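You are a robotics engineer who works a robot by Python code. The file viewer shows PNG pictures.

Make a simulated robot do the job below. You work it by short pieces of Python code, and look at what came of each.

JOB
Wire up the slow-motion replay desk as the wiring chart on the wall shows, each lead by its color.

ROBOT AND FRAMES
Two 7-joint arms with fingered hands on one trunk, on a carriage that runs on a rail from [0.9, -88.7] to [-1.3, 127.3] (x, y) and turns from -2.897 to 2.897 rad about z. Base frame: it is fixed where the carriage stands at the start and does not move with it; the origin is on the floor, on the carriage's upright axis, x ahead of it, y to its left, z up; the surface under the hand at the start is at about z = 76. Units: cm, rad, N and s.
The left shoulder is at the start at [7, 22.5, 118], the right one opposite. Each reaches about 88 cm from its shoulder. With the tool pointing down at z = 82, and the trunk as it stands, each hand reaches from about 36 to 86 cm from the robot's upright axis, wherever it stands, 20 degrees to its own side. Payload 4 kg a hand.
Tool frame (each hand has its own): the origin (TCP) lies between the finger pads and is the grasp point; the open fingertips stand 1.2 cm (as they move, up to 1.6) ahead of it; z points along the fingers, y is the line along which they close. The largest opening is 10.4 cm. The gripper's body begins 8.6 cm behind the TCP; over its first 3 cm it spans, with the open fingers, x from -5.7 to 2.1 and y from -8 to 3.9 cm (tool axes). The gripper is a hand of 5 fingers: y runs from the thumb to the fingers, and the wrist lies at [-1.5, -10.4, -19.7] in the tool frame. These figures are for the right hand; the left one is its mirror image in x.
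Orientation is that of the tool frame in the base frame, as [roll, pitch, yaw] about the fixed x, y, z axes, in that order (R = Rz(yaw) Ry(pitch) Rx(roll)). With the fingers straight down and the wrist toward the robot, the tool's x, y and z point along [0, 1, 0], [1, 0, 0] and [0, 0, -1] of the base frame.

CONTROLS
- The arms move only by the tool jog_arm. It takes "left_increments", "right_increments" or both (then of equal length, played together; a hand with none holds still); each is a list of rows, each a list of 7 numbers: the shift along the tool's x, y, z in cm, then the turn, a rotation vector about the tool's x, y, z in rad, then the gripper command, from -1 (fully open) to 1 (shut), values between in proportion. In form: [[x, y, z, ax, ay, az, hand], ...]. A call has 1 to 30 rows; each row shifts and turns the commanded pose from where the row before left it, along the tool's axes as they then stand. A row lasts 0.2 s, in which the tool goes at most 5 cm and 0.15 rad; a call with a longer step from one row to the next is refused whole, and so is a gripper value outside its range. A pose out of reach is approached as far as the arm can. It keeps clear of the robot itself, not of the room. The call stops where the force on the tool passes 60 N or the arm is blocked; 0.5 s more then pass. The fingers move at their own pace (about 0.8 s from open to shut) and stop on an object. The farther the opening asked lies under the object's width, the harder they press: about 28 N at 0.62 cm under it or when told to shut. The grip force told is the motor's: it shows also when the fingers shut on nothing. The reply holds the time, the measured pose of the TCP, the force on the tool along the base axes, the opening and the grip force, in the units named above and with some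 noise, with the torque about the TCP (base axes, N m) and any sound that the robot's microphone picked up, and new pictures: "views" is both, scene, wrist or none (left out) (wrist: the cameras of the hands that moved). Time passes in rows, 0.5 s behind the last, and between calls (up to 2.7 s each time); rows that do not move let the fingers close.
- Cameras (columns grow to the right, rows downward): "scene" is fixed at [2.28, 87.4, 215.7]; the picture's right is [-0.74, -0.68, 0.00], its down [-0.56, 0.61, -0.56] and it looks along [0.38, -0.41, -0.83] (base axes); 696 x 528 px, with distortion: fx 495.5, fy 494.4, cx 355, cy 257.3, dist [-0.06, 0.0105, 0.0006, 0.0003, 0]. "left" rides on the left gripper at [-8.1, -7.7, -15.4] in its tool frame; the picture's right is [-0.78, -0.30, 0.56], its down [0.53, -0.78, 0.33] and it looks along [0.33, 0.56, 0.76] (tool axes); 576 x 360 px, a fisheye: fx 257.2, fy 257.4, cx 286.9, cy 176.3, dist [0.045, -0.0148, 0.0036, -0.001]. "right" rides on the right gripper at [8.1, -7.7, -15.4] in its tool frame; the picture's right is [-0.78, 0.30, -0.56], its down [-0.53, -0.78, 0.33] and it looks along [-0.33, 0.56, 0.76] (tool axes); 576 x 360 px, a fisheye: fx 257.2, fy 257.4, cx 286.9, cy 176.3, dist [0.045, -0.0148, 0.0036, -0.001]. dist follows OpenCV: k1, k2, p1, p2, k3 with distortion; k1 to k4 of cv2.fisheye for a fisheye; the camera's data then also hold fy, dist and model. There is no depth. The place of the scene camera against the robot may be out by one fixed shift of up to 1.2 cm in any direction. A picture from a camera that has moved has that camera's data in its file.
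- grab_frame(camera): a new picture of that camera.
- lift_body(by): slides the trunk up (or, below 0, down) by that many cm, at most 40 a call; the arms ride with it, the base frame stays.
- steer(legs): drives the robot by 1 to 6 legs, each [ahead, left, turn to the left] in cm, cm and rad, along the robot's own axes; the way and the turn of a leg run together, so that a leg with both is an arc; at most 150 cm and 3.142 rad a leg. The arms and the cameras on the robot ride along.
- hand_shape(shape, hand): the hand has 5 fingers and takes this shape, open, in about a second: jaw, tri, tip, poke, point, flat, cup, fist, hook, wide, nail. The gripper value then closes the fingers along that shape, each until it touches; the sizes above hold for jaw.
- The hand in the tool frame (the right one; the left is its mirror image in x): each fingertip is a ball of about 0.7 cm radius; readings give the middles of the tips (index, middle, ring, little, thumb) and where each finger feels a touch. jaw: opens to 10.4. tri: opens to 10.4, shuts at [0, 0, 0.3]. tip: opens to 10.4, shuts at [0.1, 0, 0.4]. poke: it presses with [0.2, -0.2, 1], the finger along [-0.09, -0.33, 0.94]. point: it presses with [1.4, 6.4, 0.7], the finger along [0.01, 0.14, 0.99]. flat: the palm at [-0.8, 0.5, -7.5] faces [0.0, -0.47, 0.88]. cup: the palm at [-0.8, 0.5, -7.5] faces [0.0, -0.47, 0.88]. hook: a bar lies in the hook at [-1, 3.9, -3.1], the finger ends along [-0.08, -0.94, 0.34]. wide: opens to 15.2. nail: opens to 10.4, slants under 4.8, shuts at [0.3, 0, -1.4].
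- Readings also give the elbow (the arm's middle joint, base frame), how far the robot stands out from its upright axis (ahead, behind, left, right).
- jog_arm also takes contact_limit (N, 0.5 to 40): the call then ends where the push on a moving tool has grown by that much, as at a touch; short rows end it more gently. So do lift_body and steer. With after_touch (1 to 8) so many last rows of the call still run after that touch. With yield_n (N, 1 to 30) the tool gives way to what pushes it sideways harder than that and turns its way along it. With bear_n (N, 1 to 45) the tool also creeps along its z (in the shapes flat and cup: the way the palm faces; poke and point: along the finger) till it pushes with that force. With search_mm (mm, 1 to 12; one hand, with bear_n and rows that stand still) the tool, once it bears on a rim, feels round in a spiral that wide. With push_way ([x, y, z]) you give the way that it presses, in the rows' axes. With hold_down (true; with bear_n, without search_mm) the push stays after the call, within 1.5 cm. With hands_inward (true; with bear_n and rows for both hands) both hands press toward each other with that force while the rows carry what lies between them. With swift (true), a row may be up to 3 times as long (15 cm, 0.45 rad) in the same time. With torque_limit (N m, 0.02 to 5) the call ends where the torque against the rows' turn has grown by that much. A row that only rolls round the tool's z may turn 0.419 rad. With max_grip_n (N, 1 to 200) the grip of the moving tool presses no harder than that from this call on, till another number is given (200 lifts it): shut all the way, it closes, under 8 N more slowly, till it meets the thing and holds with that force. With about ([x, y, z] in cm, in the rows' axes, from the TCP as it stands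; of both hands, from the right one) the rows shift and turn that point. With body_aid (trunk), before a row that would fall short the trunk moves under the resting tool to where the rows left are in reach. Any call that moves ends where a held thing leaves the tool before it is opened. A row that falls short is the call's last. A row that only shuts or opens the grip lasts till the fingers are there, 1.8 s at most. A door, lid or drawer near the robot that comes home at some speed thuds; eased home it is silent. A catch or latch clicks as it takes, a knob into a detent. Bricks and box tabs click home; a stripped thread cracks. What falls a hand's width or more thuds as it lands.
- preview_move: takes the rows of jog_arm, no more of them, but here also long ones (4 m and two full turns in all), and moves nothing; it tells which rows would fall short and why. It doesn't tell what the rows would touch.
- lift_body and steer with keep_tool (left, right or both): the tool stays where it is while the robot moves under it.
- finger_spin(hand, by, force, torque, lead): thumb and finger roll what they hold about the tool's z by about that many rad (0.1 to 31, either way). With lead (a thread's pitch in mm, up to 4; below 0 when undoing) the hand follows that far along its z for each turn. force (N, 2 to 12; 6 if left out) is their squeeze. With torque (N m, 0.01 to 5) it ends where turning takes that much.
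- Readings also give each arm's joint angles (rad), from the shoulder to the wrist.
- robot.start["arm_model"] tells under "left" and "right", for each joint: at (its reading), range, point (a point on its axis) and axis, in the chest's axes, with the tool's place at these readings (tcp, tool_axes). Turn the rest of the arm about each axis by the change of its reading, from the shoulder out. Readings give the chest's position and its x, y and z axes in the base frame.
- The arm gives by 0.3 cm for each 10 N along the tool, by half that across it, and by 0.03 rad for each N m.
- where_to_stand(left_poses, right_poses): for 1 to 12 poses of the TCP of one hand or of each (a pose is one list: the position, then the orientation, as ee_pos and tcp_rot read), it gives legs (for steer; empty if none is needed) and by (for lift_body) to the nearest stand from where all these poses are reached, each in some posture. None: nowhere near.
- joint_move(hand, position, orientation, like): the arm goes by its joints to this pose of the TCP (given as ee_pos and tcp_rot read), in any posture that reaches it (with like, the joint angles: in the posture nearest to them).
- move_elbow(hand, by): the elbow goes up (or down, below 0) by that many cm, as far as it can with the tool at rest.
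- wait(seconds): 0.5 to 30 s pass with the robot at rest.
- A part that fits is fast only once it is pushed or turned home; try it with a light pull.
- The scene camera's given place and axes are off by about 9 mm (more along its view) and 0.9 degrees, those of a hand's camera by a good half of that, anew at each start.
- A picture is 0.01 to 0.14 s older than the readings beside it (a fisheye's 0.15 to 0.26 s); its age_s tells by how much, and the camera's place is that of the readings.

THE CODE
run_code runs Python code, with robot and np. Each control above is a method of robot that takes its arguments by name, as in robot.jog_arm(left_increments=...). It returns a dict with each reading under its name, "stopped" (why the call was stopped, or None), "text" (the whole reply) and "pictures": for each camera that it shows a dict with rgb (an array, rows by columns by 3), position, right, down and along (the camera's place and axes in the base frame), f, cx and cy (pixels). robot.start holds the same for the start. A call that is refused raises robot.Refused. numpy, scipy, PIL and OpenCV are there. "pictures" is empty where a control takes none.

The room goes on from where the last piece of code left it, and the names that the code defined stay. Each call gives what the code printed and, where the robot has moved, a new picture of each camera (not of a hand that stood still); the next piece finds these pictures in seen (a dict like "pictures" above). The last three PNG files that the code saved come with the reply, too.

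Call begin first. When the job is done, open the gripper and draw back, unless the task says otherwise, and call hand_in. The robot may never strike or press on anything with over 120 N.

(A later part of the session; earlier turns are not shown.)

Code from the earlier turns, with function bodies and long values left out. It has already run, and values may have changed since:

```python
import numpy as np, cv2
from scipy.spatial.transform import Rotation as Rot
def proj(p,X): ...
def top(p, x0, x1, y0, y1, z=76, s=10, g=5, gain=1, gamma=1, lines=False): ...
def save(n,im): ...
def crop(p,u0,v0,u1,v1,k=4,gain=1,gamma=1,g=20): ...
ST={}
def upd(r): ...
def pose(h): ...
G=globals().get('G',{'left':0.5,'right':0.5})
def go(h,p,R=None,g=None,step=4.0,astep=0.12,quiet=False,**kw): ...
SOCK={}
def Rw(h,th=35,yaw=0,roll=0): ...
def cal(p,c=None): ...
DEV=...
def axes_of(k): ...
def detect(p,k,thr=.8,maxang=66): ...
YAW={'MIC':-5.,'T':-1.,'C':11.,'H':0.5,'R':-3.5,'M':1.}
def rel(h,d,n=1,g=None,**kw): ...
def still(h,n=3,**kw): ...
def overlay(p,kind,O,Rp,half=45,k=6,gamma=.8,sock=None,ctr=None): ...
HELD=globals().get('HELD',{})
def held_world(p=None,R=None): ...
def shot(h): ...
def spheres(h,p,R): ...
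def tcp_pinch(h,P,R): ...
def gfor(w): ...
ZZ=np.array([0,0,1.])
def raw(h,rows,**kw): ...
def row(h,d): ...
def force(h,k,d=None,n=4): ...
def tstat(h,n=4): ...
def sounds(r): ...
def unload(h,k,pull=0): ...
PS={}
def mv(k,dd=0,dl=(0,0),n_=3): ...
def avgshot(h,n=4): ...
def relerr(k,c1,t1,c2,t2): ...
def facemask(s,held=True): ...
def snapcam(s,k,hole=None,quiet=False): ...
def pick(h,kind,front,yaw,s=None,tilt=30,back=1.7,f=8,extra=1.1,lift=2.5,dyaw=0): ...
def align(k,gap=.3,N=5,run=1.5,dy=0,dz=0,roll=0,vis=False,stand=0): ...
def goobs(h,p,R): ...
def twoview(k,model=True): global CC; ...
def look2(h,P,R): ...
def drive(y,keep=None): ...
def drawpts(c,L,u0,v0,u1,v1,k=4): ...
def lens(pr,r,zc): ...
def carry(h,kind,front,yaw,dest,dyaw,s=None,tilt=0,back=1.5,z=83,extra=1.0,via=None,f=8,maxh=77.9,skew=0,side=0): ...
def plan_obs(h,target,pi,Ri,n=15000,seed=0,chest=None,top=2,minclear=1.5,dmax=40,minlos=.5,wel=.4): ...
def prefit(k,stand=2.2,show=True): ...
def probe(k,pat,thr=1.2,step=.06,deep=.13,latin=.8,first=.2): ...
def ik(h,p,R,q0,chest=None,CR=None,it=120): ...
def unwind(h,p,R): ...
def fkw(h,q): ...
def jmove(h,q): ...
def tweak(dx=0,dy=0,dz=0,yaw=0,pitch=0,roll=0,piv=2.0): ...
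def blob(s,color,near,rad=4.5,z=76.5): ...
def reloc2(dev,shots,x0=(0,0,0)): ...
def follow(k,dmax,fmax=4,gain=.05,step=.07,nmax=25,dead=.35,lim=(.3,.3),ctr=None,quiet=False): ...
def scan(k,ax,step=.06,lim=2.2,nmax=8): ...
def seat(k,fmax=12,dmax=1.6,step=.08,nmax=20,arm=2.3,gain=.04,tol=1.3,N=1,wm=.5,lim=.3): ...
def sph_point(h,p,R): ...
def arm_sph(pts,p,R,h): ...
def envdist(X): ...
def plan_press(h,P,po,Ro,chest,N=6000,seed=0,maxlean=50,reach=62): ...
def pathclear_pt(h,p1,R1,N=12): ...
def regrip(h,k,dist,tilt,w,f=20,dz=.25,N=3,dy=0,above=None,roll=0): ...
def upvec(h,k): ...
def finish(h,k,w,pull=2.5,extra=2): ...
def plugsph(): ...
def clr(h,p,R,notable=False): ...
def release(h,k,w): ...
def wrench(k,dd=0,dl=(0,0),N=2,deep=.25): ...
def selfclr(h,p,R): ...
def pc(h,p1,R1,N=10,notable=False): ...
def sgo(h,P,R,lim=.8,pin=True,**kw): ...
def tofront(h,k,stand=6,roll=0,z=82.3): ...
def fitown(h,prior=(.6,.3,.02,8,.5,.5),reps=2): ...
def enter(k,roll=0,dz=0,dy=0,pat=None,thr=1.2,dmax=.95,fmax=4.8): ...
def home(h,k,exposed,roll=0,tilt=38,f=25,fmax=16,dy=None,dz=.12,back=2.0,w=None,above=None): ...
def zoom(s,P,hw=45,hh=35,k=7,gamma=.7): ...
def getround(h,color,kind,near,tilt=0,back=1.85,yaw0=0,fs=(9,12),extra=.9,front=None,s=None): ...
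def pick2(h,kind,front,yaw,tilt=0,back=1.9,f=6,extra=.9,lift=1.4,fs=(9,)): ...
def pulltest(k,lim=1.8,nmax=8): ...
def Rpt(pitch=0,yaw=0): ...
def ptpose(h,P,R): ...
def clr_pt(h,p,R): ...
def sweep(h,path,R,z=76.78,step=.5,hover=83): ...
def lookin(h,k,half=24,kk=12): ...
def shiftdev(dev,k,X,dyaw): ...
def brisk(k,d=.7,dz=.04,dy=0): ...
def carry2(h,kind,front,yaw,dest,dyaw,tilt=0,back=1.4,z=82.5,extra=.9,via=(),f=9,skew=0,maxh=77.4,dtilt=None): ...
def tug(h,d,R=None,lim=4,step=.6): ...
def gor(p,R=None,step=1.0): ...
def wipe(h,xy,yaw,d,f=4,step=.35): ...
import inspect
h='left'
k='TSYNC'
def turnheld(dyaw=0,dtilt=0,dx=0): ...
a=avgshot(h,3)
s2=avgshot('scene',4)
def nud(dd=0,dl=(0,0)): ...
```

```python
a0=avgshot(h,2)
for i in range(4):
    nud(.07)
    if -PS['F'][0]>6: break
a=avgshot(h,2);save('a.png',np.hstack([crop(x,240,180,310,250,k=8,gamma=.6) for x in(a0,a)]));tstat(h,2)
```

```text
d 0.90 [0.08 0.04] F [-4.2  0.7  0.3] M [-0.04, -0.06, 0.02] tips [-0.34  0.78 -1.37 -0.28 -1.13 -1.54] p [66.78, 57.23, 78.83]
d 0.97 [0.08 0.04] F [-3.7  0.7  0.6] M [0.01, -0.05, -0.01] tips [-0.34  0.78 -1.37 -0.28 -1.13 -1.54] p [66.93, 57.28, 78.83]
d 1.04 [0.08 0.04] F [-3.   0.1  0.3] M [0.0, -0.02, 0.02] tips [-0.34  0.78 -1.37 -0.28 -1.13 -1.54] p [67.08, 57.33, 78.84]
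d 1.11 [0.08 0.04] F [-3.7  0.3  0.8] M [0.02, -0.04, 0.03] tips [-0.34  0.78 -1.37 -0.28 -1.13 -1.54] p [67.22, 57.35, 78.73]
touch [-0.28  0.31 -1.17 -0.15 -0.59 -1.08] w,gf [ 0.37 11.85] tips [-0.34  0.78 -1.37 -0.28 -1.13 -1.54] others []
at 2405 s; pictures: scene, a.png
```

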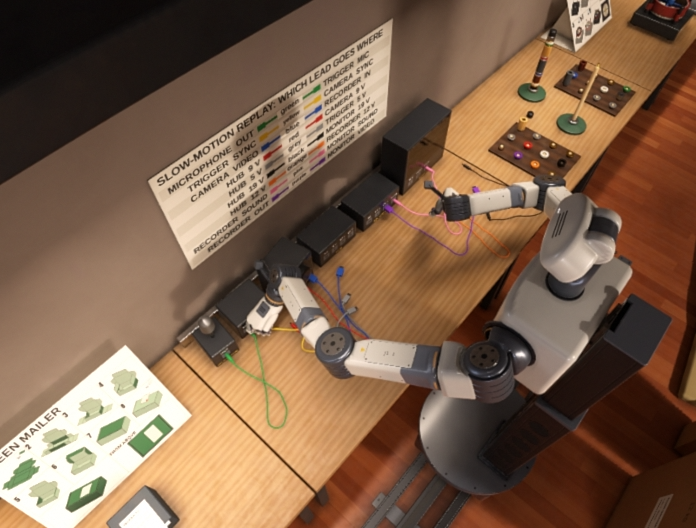

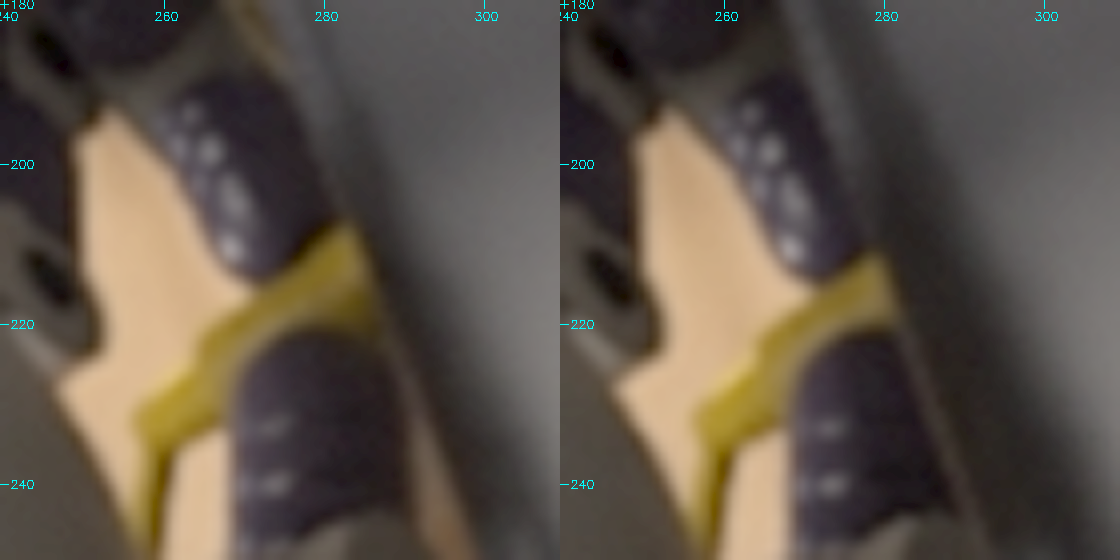

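```python
for i in range(3):
    nud(.07)
    if -PS['F'][0]>5.2: break
def expo(h,k,N=4):
    n,l=axes_of(k);E=[]
    for i in range(N):
        raw(h,[row(h,0*n)]);s=shot(h);O,Rp=held_world(s['tcp'],s['R']);E.append(O-SOCK[k])
    e=np.mean(E,0);print('front rel',np.round([e@n,e@l,e[2]],2));return -e@n
ex=expo(h,k)
for ti,ro in((38,0),(30,0),(38,-10),(38,8)):
    R=Rw(h,ti,YAW['T'],ro);print(ti,ro,clr(h,tcp_pinch(h,SOCK[k]-axes_of(k)[0]*2.0+[0,0,.12],R),R))
```

```text
d 1.18 [0.08 0.04] F [-3.5  0.5  0.2] M [-0.03, -0.05, 0.01] tips [-0.34  0.78 -1.37 -0.28 -1.13 -1.54] p [67.21, 57.31, 78.77]
d 1.25 [0.08 0.04] F [-5.3  0.3  0.4] M [0.01, -0.07, -0.01] tips [-0.34  0.78 -1.37 -0.28 -1.13 -1.54] p [67.09, 57.37, 78.87]
front rel [-0.7  -0.02  0.23]
38 0 [(0.06, 'plug', 6), (1.1, 'T', 2)]
30 0 [(0.1, 'plug', 6), (1.06, 'T', 2)]
38 -10 [(-0.44, 'plug', 6), (1.1, 'T', 2)]
38 8 [(0.51, 'plug', 6), (1.1, 'T', 2)]
at 2408 s; pictures: scene
```

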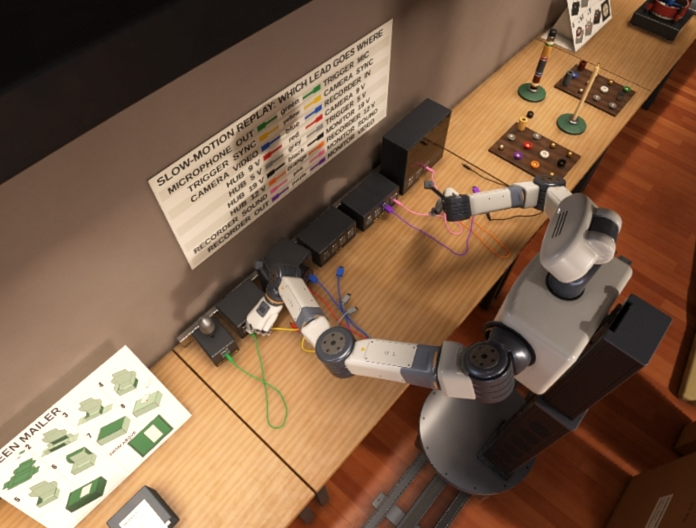

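```python
sn=home(h,k,.62,roll=8,tilt=38,f=25,fmax=6,dz=.25,back=2.0,w=1.9);tstat(h,2)
```

```text
force [0.8  0.31 0.39]
dy 0.05
left p=[67.63 57.67 79.38] F=[ 0.3 -0.2 -0.7] w=1.92 gf=0.0 err 0.40 cm 0.004 rad
left p=[67.81 57.69 78.84] F=[-0.23  0.32  0.97] w=0.26 gf=25.0 | left_touch: [[-0.54, 0.3, -0.9], -, -, -, [-0.27, -0.75, -1.21]]
d 0.00 [0. 0.] F [-0.2  1.5  1. ] M [2. 3.] w 0.26
d 0.09 [-0.01  0.03] F [-1.7  1.3  0.2] M [-1.  2.] w 0.26
d 0.18 [-0.02  0.03] F [-4.2  1.8  0.4] M [1. 4.] w 0.33
d 0.27 [-0.03  0.05] F [-5.1  2.3 -0.3] M [-2.  2.] w 0.33
d 0.36 [-0.03  0.02] F [-5.9  2.6 -0. ] M [-2.  3.] w 0.31
d 0.45 [-0.03  0.  ] F [-7.2  2.1  0.2] M [-3.  2.] w 0.32
snap False
touch [-0.46  0.32 -1.02 -0.28 -0.8  -1.27] w,gf [ 0.32 25.  ] tips [-0.39  0.7  -1.34 -0.15 -1.24 -1.63] others []
at 2427 s; pictures: scene, left, a.png
```

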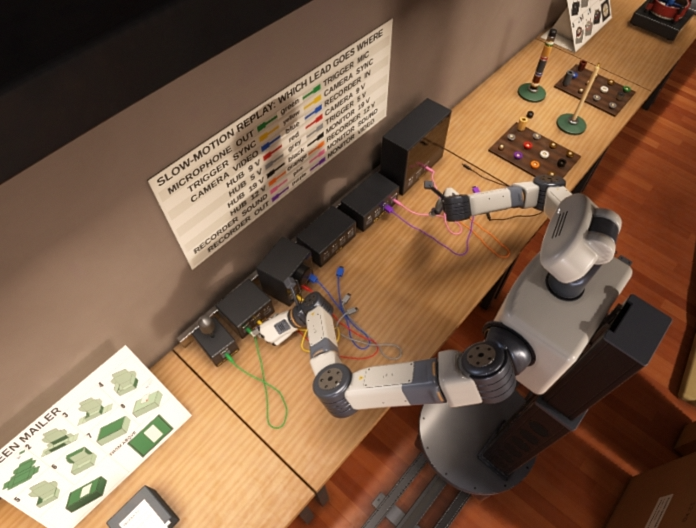

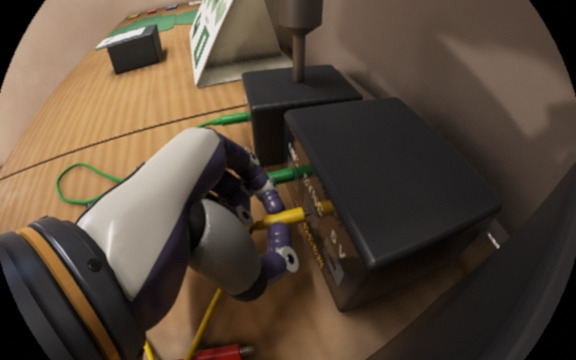

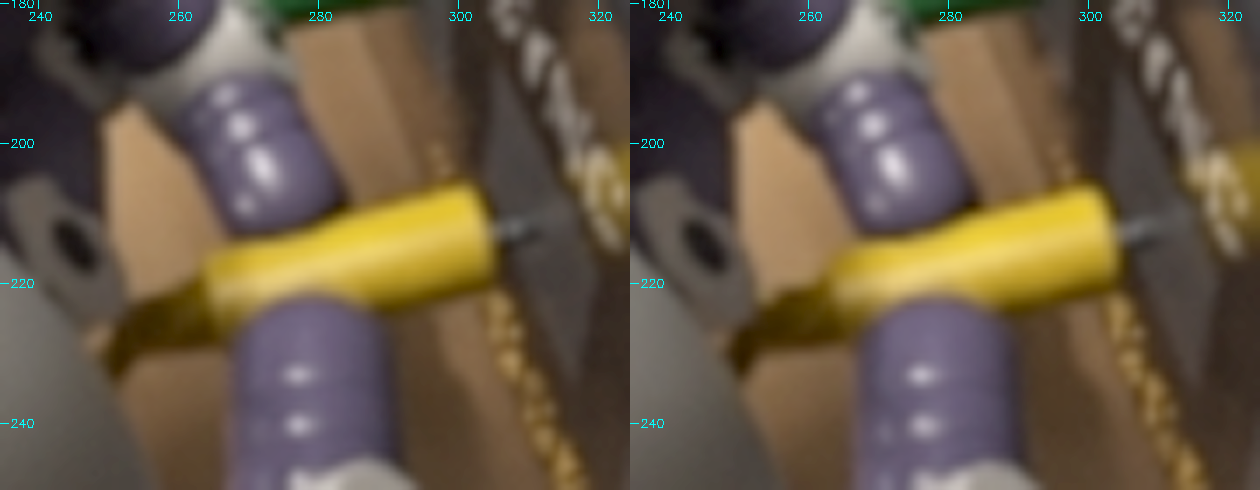

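```python
nud(0,(.06,0))
sn=brisk(k,.65,dz=.03,dy=.02)
a=avgshot(h,2);save('a.png',crop(a,235,180,325,250,k=8,gamma=.7));tstat(h,2)
```

```text
d 0.45 [0.03 0.  ] F [-7.7  1.4  0.1] M [-0.01, -0.08, 0.04] tips [-0.39  0.7  -1.34 -0.15 -1.24 -1.63] p [67.84, 57.65, 78.83]
after brisk [-12.4   -0.63   1.01] [-10.4, -0.5, -0.4] False
touch [-0.55  0.27 -1.02 -0.19 -0.81 -1.31] w,gf [ 0.37 24.55] tips [-0.36  0.69 -1.39 -0.05 -1.18 -1.54] others []
at 2430 s; pictures: scene, left, a.png
```

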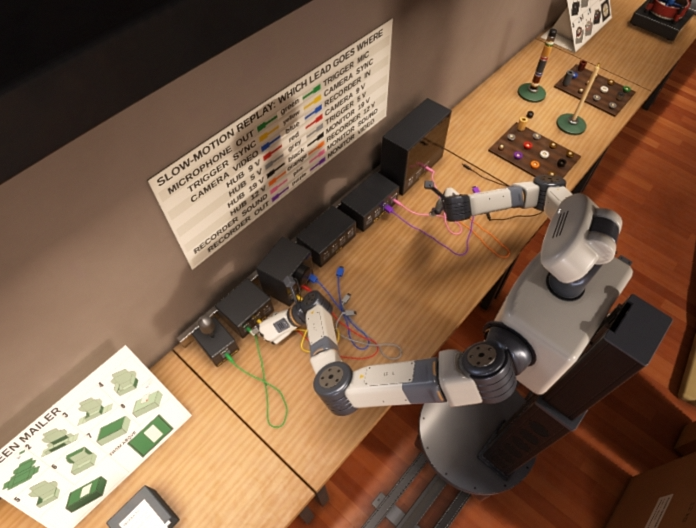

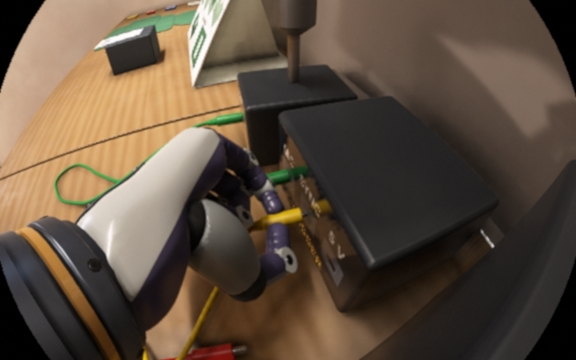

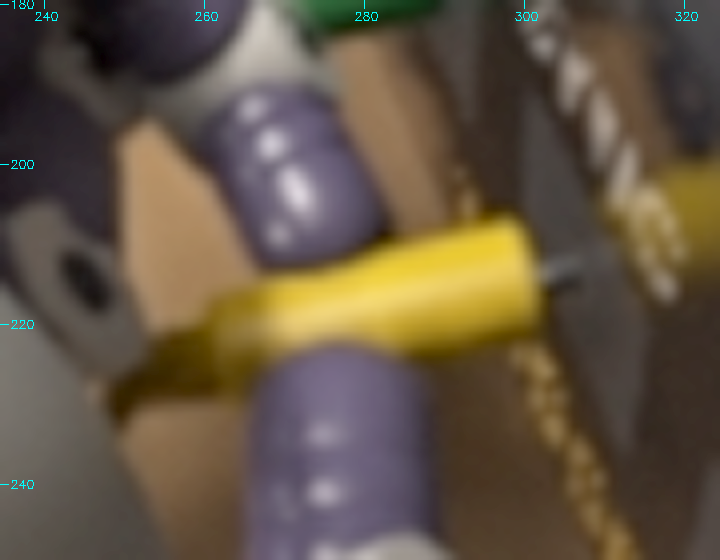

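```python
unload(h,k);tstat(h,2)
S0=dict(SOCK);Y0=dict(YAW)
a=avgshot(h,4);s3=avgshot('scene',4)
print([(q,detect(cal(a),q,.6,85)) for q in DEV['T']],[proj(cal(a),SOCK[q]) for q in DEV['T']])
save('a.png',np.hstack([zoom(x,SOCK[k]+[5,0,4],hw=45,hh=45,k=6) for x in(s2,s3)]))
save('b.png',overlay(cal(a),None,SOCK[k],None,sock=k,half=45,k=8,gamma=.6,ctr=SOCK[k]))
```

```text
force [ 1.38  0.4  -0.03]
touch [-0.53  0.32 -0.96 -0.28 -0.77 -1.27] w,gf [ 0.36 24.9 ] tips [-0.36  0.69 -1.39 -0.29 -1.26 -1.44] others []
[('TMIC', None), ('TSYNC', None), ('T5', None)] [array([288.12, 172.01]), array([305.74, 210.14]), array([326.97, 258.25])]
at 2437 s; pictures: scene, a.png, b.png
```

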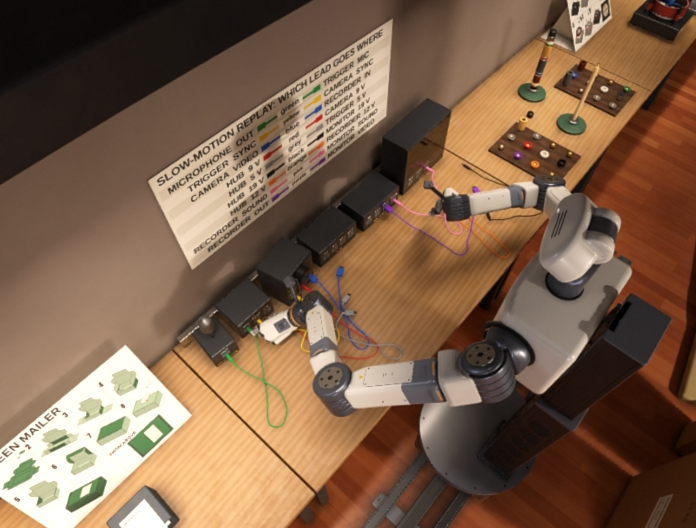

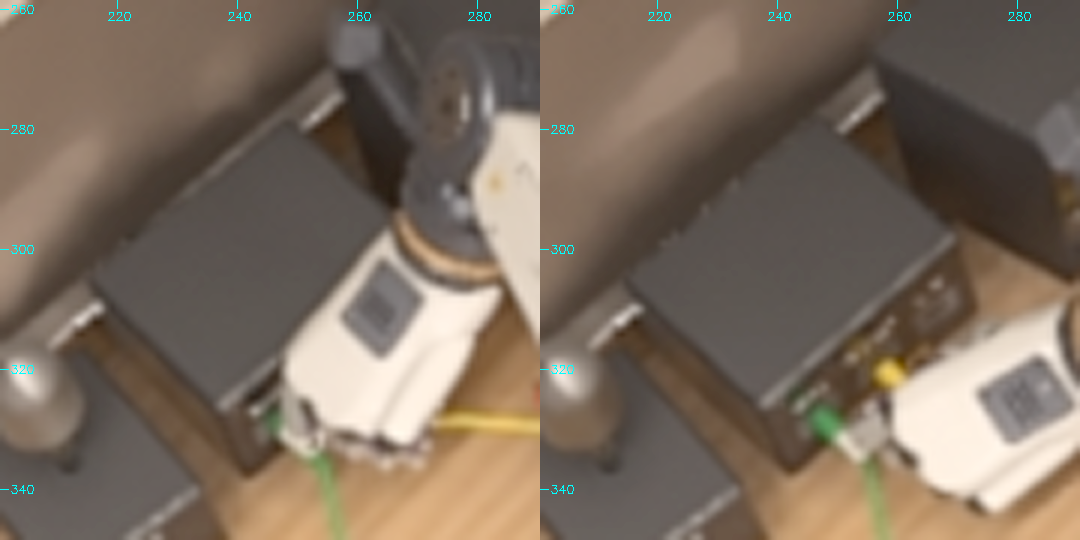

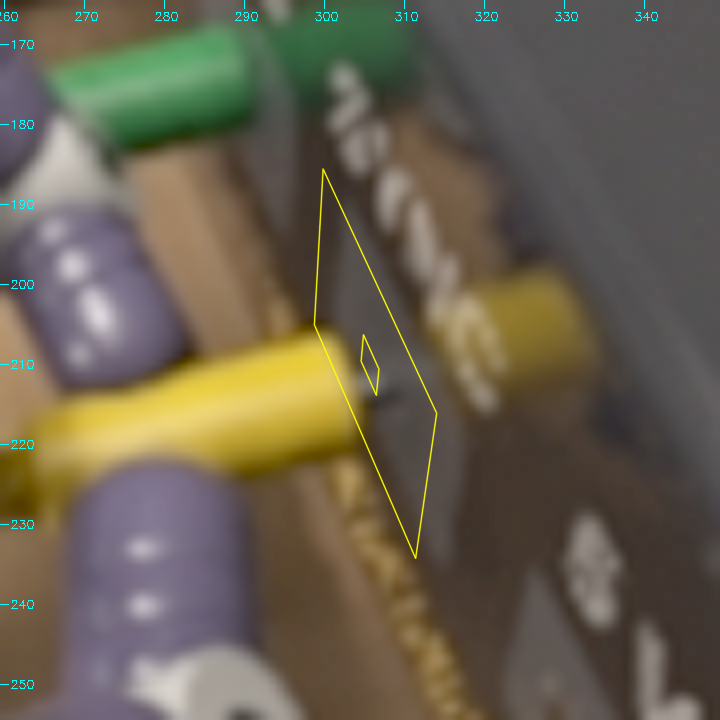

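```python
shiftdev('T',k,SOCK[k]+axes_of(k)[0]*.22,0)
PS.update(d=0,lat=np.zeros(2))
seat(k,fmax=3.5,dmax=.6,step=.09,wm=.7,nmax=9,lim=.25,arm=2.5,N=2,tol=.8)
sn=brisk(k,.95,dz=.04,dy=0)
a=avgshot(h,2);save('a.png',crop(a,235,180,325,250,k=8,gamma=.7))
if not sn: unload(h,k)
```

```text
d 0.00 [0. 0.] F [2.1 1.1 0.6] M [2. 4.] w 0.36
d 0.09 [-0.03  0.03] F [-2.8  0.4 -0.9] M [0. 4.] w 0.36
d 0.18 [-0.07  0.02] F [-2.6  0.4 -0.8] M [0. 3.] w 0.36
d 0.27 [-0.11  0.02] F [-4.4  0.7  0. ] M [1. 7.] w 0.36
d 0.27 [-0.17  0.02] F [-6.   1.5  0.3] M [5. 5.] w 0.36
d 0.27 [-0.21  0.08] F [-6.   1.6 -0.1] M [1. 5.] w 0.36
d 0.27 [-0.25  0.08] F [-6.   1.5  0.1] M [3. 3.] w 0.36
d 0.27 [-0.25  0.12] F [-4.5  2.2 -1. ] M [0. 5.] w 0.36
snap False
after brisk [-16.62  -0.61  -0.8 ] [-17.2, -0.8, -0.4] False
force [-0.48 -0.37  0.19]
at 2458 s; pictures: scene, left, a.png
```

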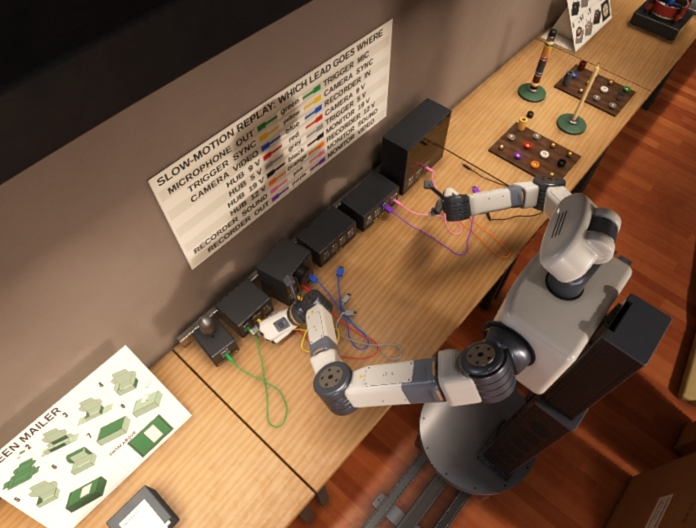

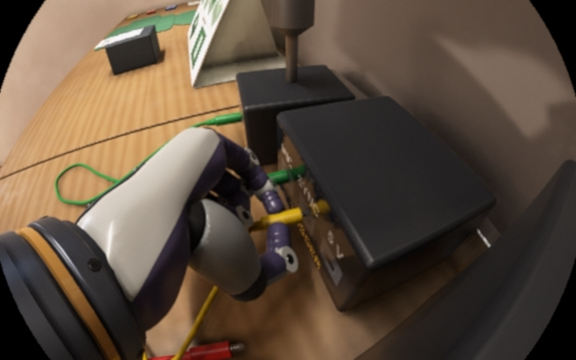

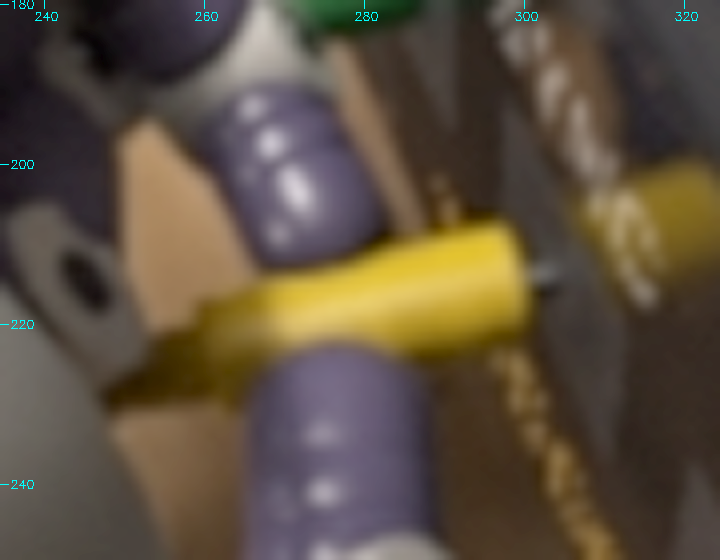

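```python
a=avgshot(h,3);G[h]=gfor(1.9);still(h,n=5);b=avgshot(h,4);n,l=axes_of(k);Rp=np.array([n,l,ZZ]).T
save('a.png',np.hstack([overlay(cal(x),'jack',SOCK[k]-n*.3,Rp,sock=k,half=38,k=8,gamma=.6,ctr=SOCK[k]-n*1.2) for x in(a,b)]))
print(force(h,k,None,6)[0],ST[h+'_moment'])
```

```text
left p=[68.58 57.22 79.18] F=[-0.13 -1.6   1.96] w=1.95 gf=0.0 | left_touch: [[0.35, 3.53, -1.36], -, -, -, -]
[ 0.36 -1.8   3.15] [0.12, 0.04, 0.01]
at 2461 s; pictures: scene, left, a.png
```

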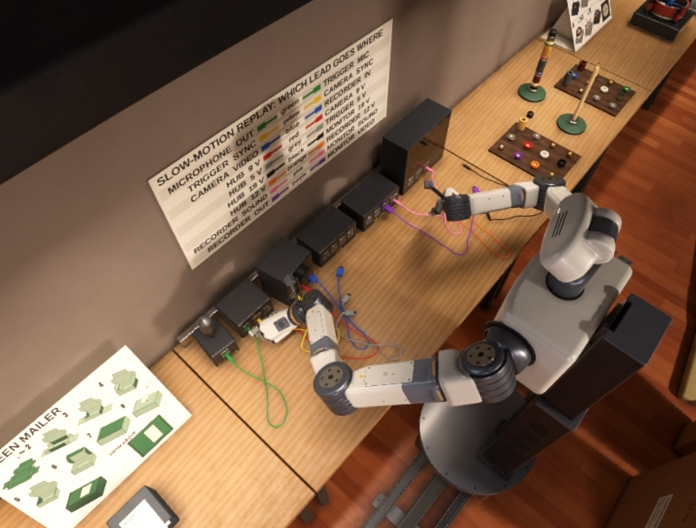

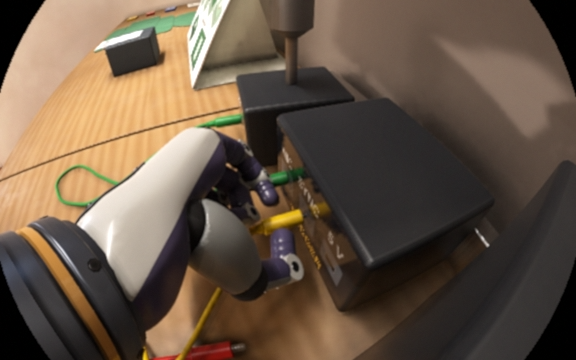

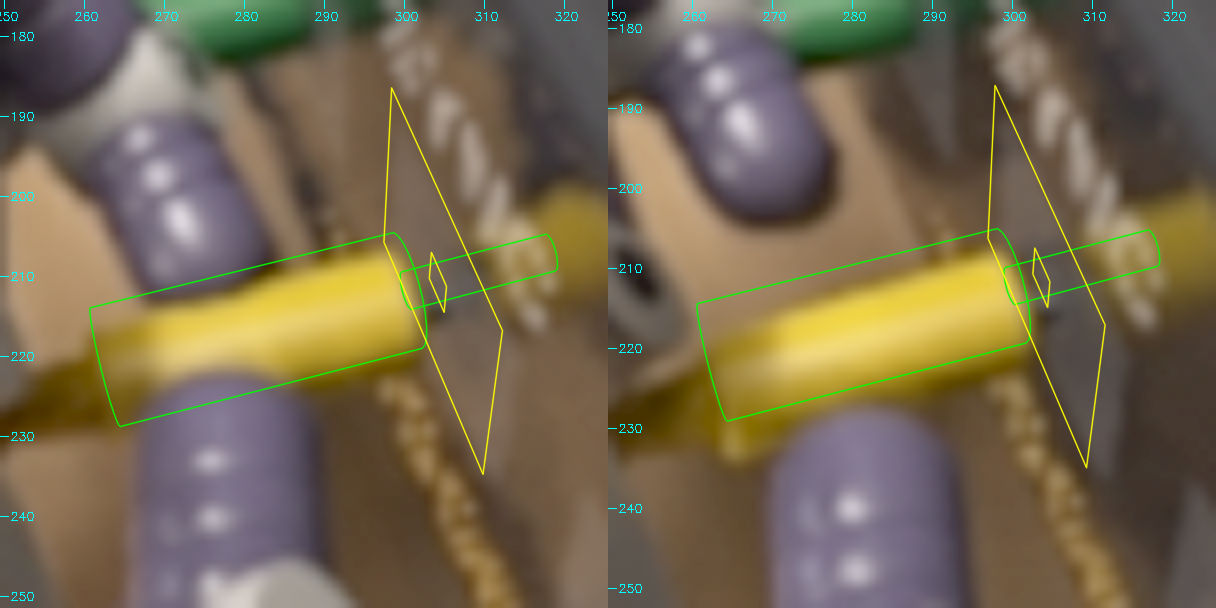

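```python
shiftdev('T',k,SOCK[k]+n*.03-l*.1,0)
for ti,ro in((38,8),(38,14),(38,18),(42,18),(34,14)):
    R=Rw(h,ti,YAW['T'],ro);print(ti,ro,clr(h,tcp_pinch(h,SOCK[k]-n*2.0+[0,0,.12],R),R))
rel(h,[0,-.1,.3],n=1,quiet=True)
PS.pop('ax',None);regrip(h,k,.3+2.15,38,1.8,f=28,dz=.17,dy=0,roll=15)
for i in range(2): nud()
tstat(h,2);a=avgshot(h,2)
save('a.png',overlay(cal(a),'jack',SOCK[k]-n*.3,Rp,sock=k,half=38,k=8,gamma=.6,ctr=SOCK[k]-n*1.2))
```

```text
38 8 [(0.51, 'plug', 6), (1.1, 'T', 2)]
38 14 [(0.86, 'plug', 6), (1.1, 'T', 2)]
38 18 [(1.09, 'plug', 6), (1.1, 'T', 2)]
42 18 [(1.05, 'plug', 6), (1.11, 'T', 0)]
34 14 [(0.89, 'plug', 6), (1.08, 'T', 2)]
left p=[68.15 57.35 78.83] F=[-0.42  0.15  0.34] w=0.25 gf=28.2 | left_touch: [[-0.45, 0.35, -1.03], -, -, -, [-0.28, -0.83, -1.35]]
d 0.00 [0. 0.] F [-0.7  0.5  0.2] M [-0.02, -0.03, 0.07] tips [-0.4   0.64 -1.22 -0.24 -1.18 -1.54] p [68.15, 57.35, 78.83]
d 0.00 [0. 0.] F [-0.8  0.3  0.6] M [-0.01, 0.01, 0.05] tips [-0.4   0.64 -1.22 -0.24 -1.18 -1.54] p [68.15, 57.35, 78.83]
touch [-0.52  0.28 -1.15 -0.31 -0.83 -1.52] w,gf [ 0.27 28.35] tips [-0.4   0.64 -1.22 -0.24 -1.18 -1.54] others []
at 2473 s; pictures: scene, left, a.png
```

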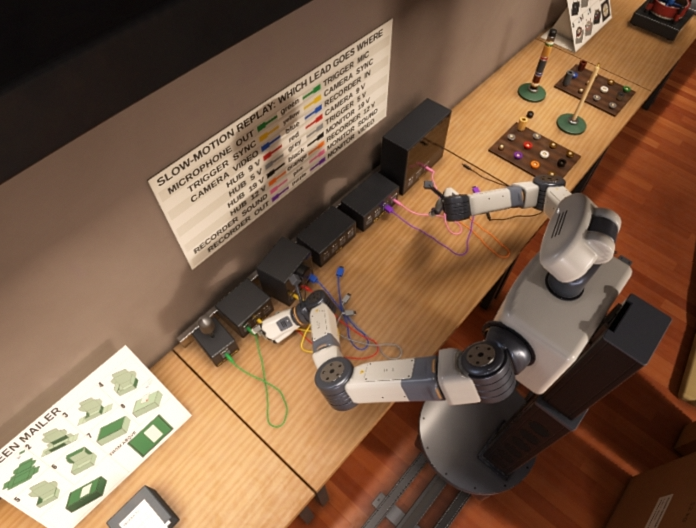

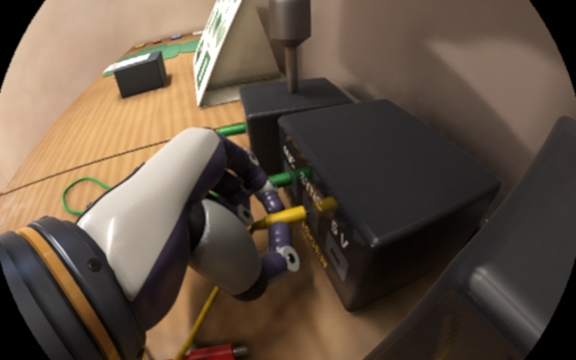

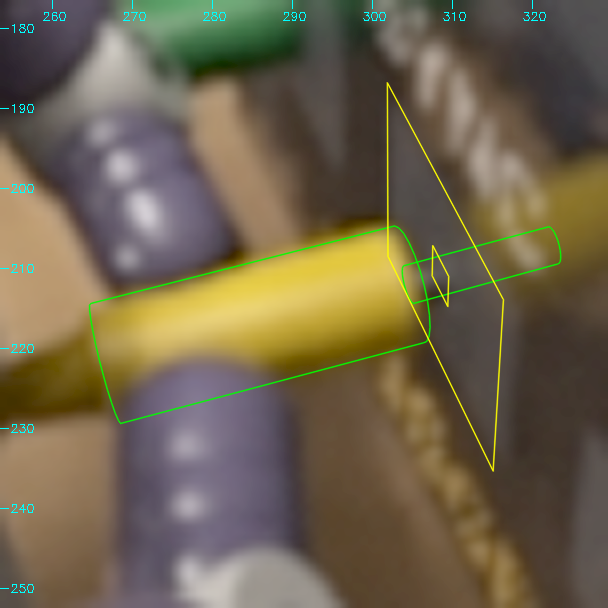

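```python
def push(k,fmax=20,dmax=1.7,step=.11,gain=.035,dead=.5,lim=.25):
    h=HELD['h'];PS['snap']=False;F=PS['F'];Fm=0;c0=PS['lat'].copy()
    while -F[0]<fmax and PS['d']<dmax:
        s=np.clip(F[1:]*gain*(np.abs(F[1:])>dead),-.07,.07);s=np.clip(PS['lat']+s,c0-lim,c0+lim)-PS['lat']
        F=mv(k,step,s,n_=2);Fm=max(Fm,-F[0]);print('d %.2f'%PS['d'],PS['lat'].round(2),'F',F.round(1),'M',ST[h+'_moment'],'w',ST[h+'_gripper_width'])
        if PS['snap'] or (Fm>8 and -F[0]<.65*Fm): break
    return PS['snap']
sn=push(k);print(sn)
a=avgshot(h,2);save('a.png',crop(a,235,180,325,250,k=8,gamma=.7))
if not sn: unload(h,k)
```

```text
d 0.11 [0.   0.02] F [-2.1  1.3  0.4] M [-0.05, -0.06, 0.07] w 0.28
d 0.22 [0.05 0.02] F [-3.8  0.6  0.5] M [-0.02, -0.02, 0.12] w 0.31
d 0.33 [0.07 0.04] F [-6.4  0.7  0. ] M [-0.02, -0.08, 0.09] w 0.3
d 0.44 [0.09 0.04] F [-8.9  0.3 -0. ] M [-0.04, -0.12, 0.07] w 0.34
d 0.55 [0.09 0.04] F [-9.9  0.4  0.1] M [0.0, -0.12, 0.07] w 0.36
d 0.66 [0.09 0.04] F [-13.1  -0.   -0.1] M [-0.05, -0.11, 0.06] w 0.36
d 0.77 [0.09 0.04] F [-14.8  -0.2  -0.3] M [0.0, -0.18, 0.06] w 0.4
d 0.88 [0.09 0.04] F [-16.1  -0.4   0.1] M [-0.05, -0.21, 0.04] w 0.43
d 0.99 [0.09 0.04] F [-17.3  -0.6   0.3] M [0.01, -0.26, 0.06] w 0.45
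d 1.10 [0.07 0.04] F [-18.5  -1.6  -0.2] M [0.03, -0.23, 0.08] w 0.36
d 1.21 [0.01 0.04] F [-19.3  -1.9  -0. ] M [0.0, -0.23, 0.03] w 0.36
d 1.32 [-0.05  0.04] F [-21.5  -0.9  -0. ] M [0.0, -0.24, 0.05] w 0.35
False
force [-0.2  -0.5  -0.12]
at 2486 s; pictures: scene, a.png
```

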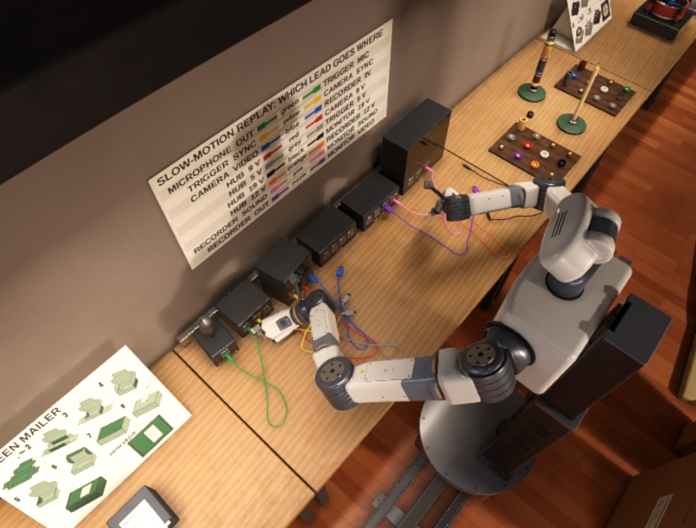

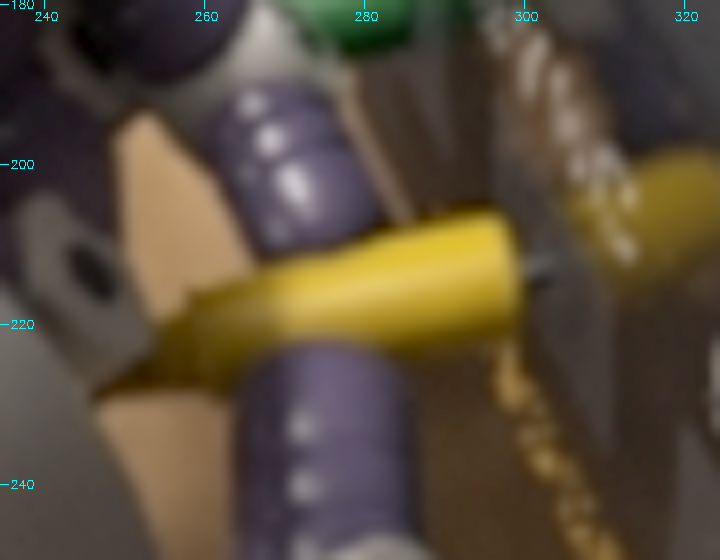

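```python
a0=avgshot(h,2)
for i in range(6):
    nud(-.07)
    if PS['F'][0]>5.5: break
a=avgshot(h,2);save('a.png',np.hstack([crop(x,250,160,330,240,k=7,gamma=.7) for x in(a0,a)]))
unload(h,k)
```

```text
d 1.25 [-0.05  0.04] F [ 2.5 -2.2 -0.2] M [0.06, 0.03, 0.11] tips [-0.43  0.68 -1.36 -0.17 -1.18 -1.56] p [68.41, 57.51, 78.85]
d 1.18 [-0.05  0.04] F [ 4.  -1.7 -0.3] M [0.01, 0.06, 0.12] tips [-0.43  0.68 -1.36 -0.17 -1.18 -1.56] p [68.39, 57.51, 78.86]
d 1.11 [-0.05  0.04] F [ 4.4 -1.9 -0.1] M [0.04, 0.06, 0.14] tips [-0.43  0.68 -1.36 -0.17 -1.18 -1.56] p [68.38, 57.5, 78.91]
d 1.04 [-0.05  0.04] F [ 5.8 -1.7  0.2] M [0.01, 0.04, 0.12] tips [-0.43  0.68 -1.36 -0.17 -1.18 -1.56] p [68.37, 57.58, 78.88]
force [-0.34  0.56  0.38]
at 2492 s; pictures: scene, a.png
```

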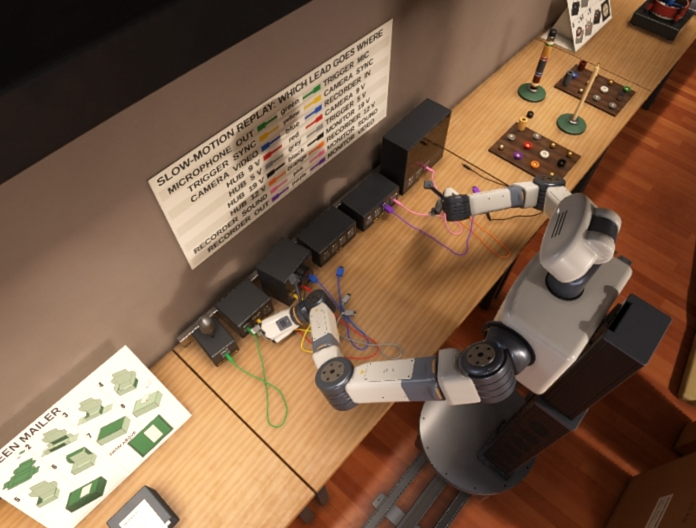

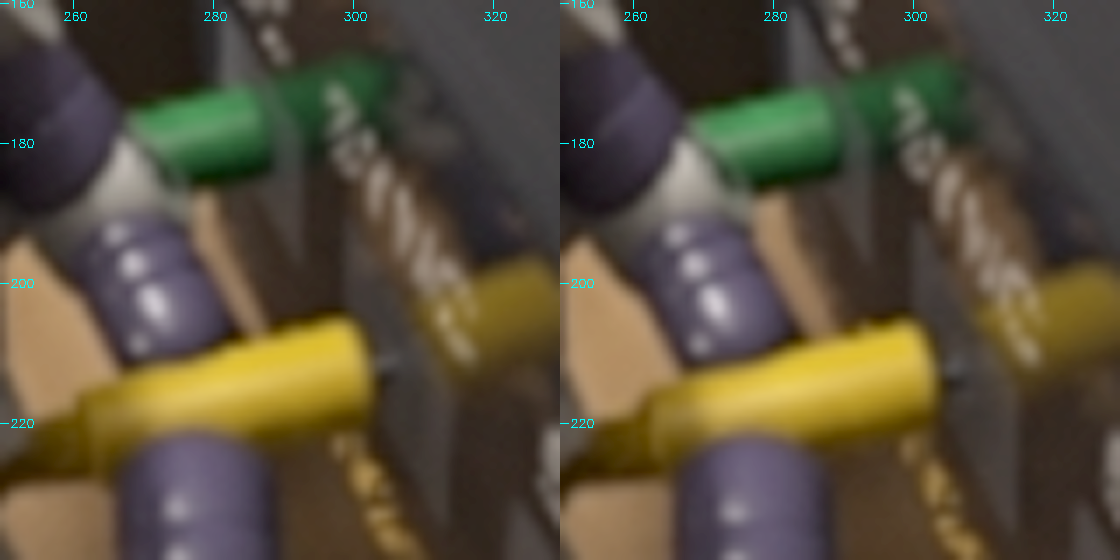

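```python
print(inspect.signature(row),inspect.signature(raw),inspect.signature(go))
def wr(k,N=4):
    h=HELD['h'];n,l=axes_of(k);B=np.array([n,l,ZZ]);Fs=[];Ms=[]
    for i in range(N):
        r=raw(h,[row(h,0*n)]*2);Fs.append(r[h+'_mean force']);Ms.append(np.array(r[h+'_moment'])*100)
    T=np.array(ST[h+'_fingertips'])[[0,4]].mean(0);p,R=pose(h);F=np.mean(Fs,0);M=np.mean(Ms,0)-np.cross(R@T,F)
    return B@F,B@M,R@T
F,M,c=wr(k);print(F,M,c)
```

```text
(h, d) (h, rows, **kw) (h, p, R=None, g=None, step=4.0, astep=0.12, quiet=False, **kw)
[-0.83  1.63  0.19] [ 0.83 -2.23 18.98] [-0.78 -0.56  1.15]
at 2494 s; pictures: scene
```

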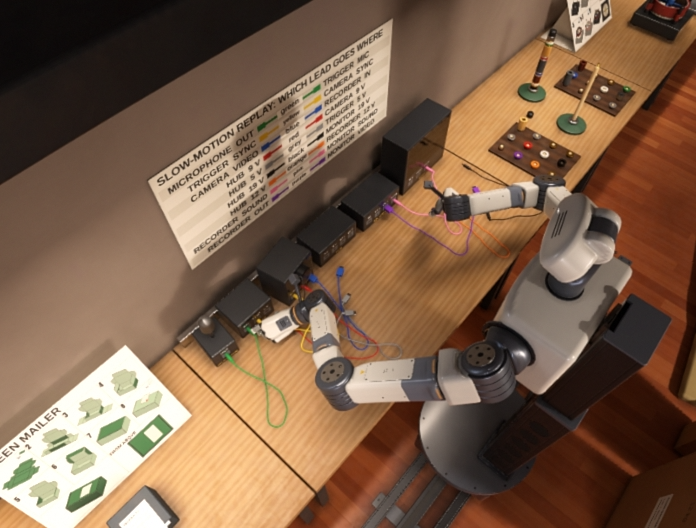

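```python
def turn(h,w,c,d=(0,0,0)):
    p,R=pose(h);w=np.radians(np.array(w,float));sh=c-Rot.from_rotvec(w).as_matrix()@c+np.array(d)
    rw=list(row(h,sh));rw[3:6]=[float(x) for x in R.T@w];return raw(h,[rw,row(h,np.zeros(3))])
def relax(k,nmax=8,tolM=3,tolF=.7,keep=0,gM=.16,N=3):
    h=HELD['h'];n,l=axes_of(k);tot=0
    for i in range(nmax):
        F,M,c=wr(k,N);print('F',F.round(1),'M',M.round(1),'turned %.1f'%tot)
        e=F-[-keep,0,0]
        if abs(M[2])<tolM and np.abs(e[1:]).max()<tolF and abs(e[0])<1.2: break
        w=float(np.clip(M[2]*gM,-2.5,2.5));tot+=w;s=np.clip(e*[.04,.035,.035],-.12,.12)
        r=turn(h,[0,0,w],c,n*s[0]+l*s[1]+ZZ*s[2])
        if sounds(r): print(sounds(r));PS['snap']=True
    PS['F']=F;return F,M
relax(k);tstat(h,2)
```

```text
F [-1.1  1.9  0.1] M [-1.7 -0.6 19.4] turned 0.0
F [2.1 1.4 1. ] M [-0.7 -4.7 12.7] turned 2.5
F [ 0.3 -0.1  0.5] M [ 1.2 -2.3  8.4] turned 4.5
F [-2.  -1.5 -0.4] M [-0.6 -1.3  5.1] turned 5.9
F [-0.2 -0.7 -0. ] M [-0.1 -1.4  2.6] turned 6.7
touch [-0.26  0.45 -1.33 -0.03 -0.73 -1.42] w,gf [ 0.13 28.1 ] tips [-0.43  0.68 -1.36  0.1  -1.12 -1.64] others []
at 2505 s; pictures: scene, left
```

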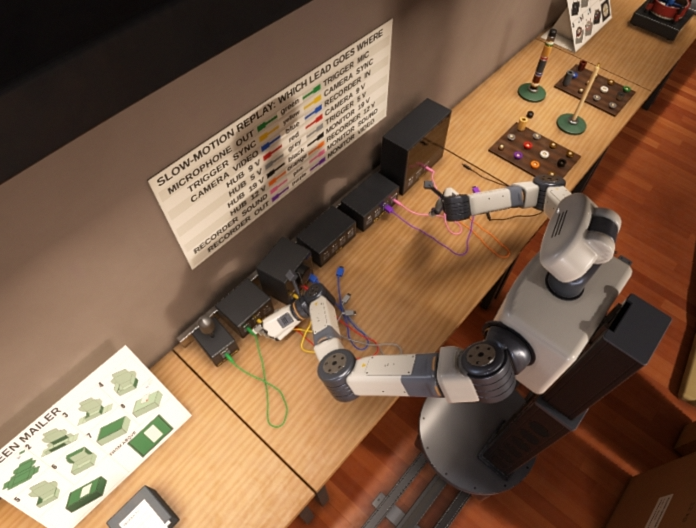

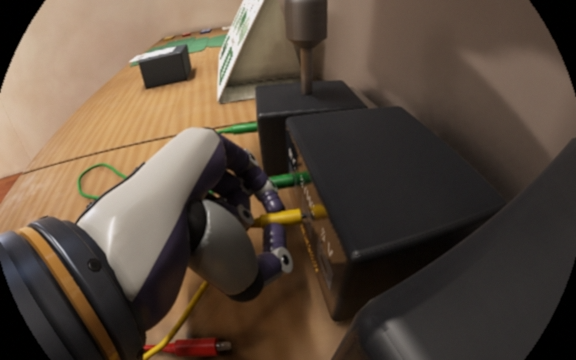

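```python
print(clr(h,*pose(h)))
X,r_=spheres(h,*pose(h));print('C clear',(envdist(X)['C']-r_).min(),(envdist(X+n*.5)['C']-r_).min())
def push2(k,fmax=20,dmax=1.6,step=.13,gM=.1):
    h=HELD['h'];n,l=axes_of(k);PS['snap']=False;d=0;Fm=0;tot=0;F,M,c=wr(k,2)
    while -F[0]<fmax and d<dmax:
        w=float(np.clip(M[2]*gM*(abs(M[2])>2),-1.2,1.2));s=np.clip(F[1:]*.03*(np.abs(F[1:])>.5),-.07,.07)
        r=turn(h,[0,0,w],c,n*step+l*s[0]+ZZ*s[1]);d+=step;tot+=w;B=np.array([n,l,ZZ]);Fs=[];Ms=[]
        for i in range(2):
            if sounds(r): print(sounds(r));PS['snap']=True
            r=raw(h,[row(h,0*n)]*(2-i));Fs.append(r[h+'_wrist_force']);Ms.append(np.array(r[h+'_moment'])*100)
        if sounds(r): print(sounds(r));PS['snap']=True
        F=np.mean(Fs,0);M=B@(np.mean(Ms,0)-np.cross(c,F));F=B@F;Fm=max(Fm,-F[0])
        print('d %.2f turned %.1f'%(d,tot),'F',F.round(1),'M',M.round(0),'w',ST[h+'_gripper_width'])
        if PS['snap'] or (Fm>8 and -F[0]<.6*Fm): break
    PS['F']=F;return PS['snap']
sn=push2(k);print(sn)
a=avgshot(h,2);save('a.png',crop(a,250,160,330,240,k=8,gamma=.7))
if not sn: unload(h,k)
```

```text
[(0.92, 'T', 2), (1.15, 'C', 18)]
C clear 1.1507862828103268 1.0400903628729172
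d 0.13 turned 0.3 F [-2.9 -0.4  0.4] M [2. 2. 2.] w 0.14
d 0.26 turned 0.3 F [-4.8 -1.7  0.4] M [ 1. -1.  3.] w 0.18
d 0.39 turned 0.5 F [-6.6 -1.   0.2] M [1. 1. 1.] w 0.18
d 0.52 turned 0.5 F [-8.8 -1.4 -0.2] M [-1.  0.  1.] w 0.16
d 0.65 turned 0.5 F [-10.6  -0.7  -0.7] M [2. 4. 2.] w 0.16
d 0.78 turned 0.8 F [-12.   -1.5   0. ] M [1. 3. 4.] w 0.17
d 0.91 turned 1.1 F [-10.4  -0.9  -0.2] M [-0.  0.  6.] w 0.17
['heard: snap']
d 1.04 turned 1.7 F [-9.9 -1.2 -0.2] M [1. 2. 1.] w 0.17
True
at 2517 s; pictures: scene, left, a.png
```

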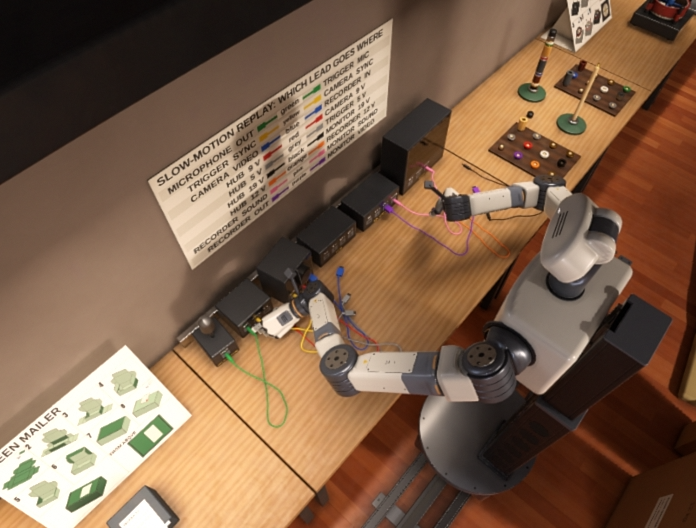

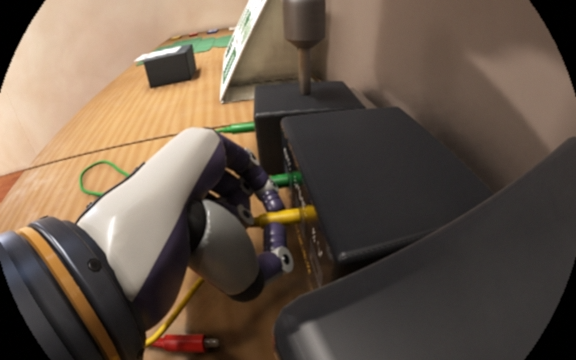

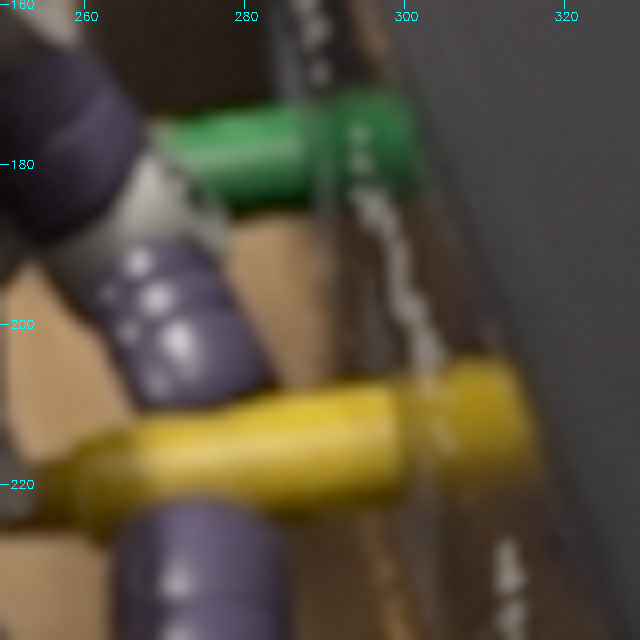

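```python
finish(h,k,1.7,extra=1)
G[h]=gfor(2.1);sgo(h,[57,52,84],Rw(h,5,0));upd(robot.wait(seconds=.5));s=avgshot(h,3);s3=avgshot('scene',2)
save('a.png',top(cal(s),44,70,38,62,z=76.55,s=34,g=1,gamma=.8));save('b.png',top(cal(s3),24,76,8,66,z=76.4,s=16,g=5))
```

```text
bottom [-11.48  -1.16   0.45]
force [-0.59  0.65 -0.02]
force [ 2.25 -0.09  0.17]
force [ 0.52 -0.56 -0.21]
at 2532 s; pictures: scene, left, a.png, b.png
```

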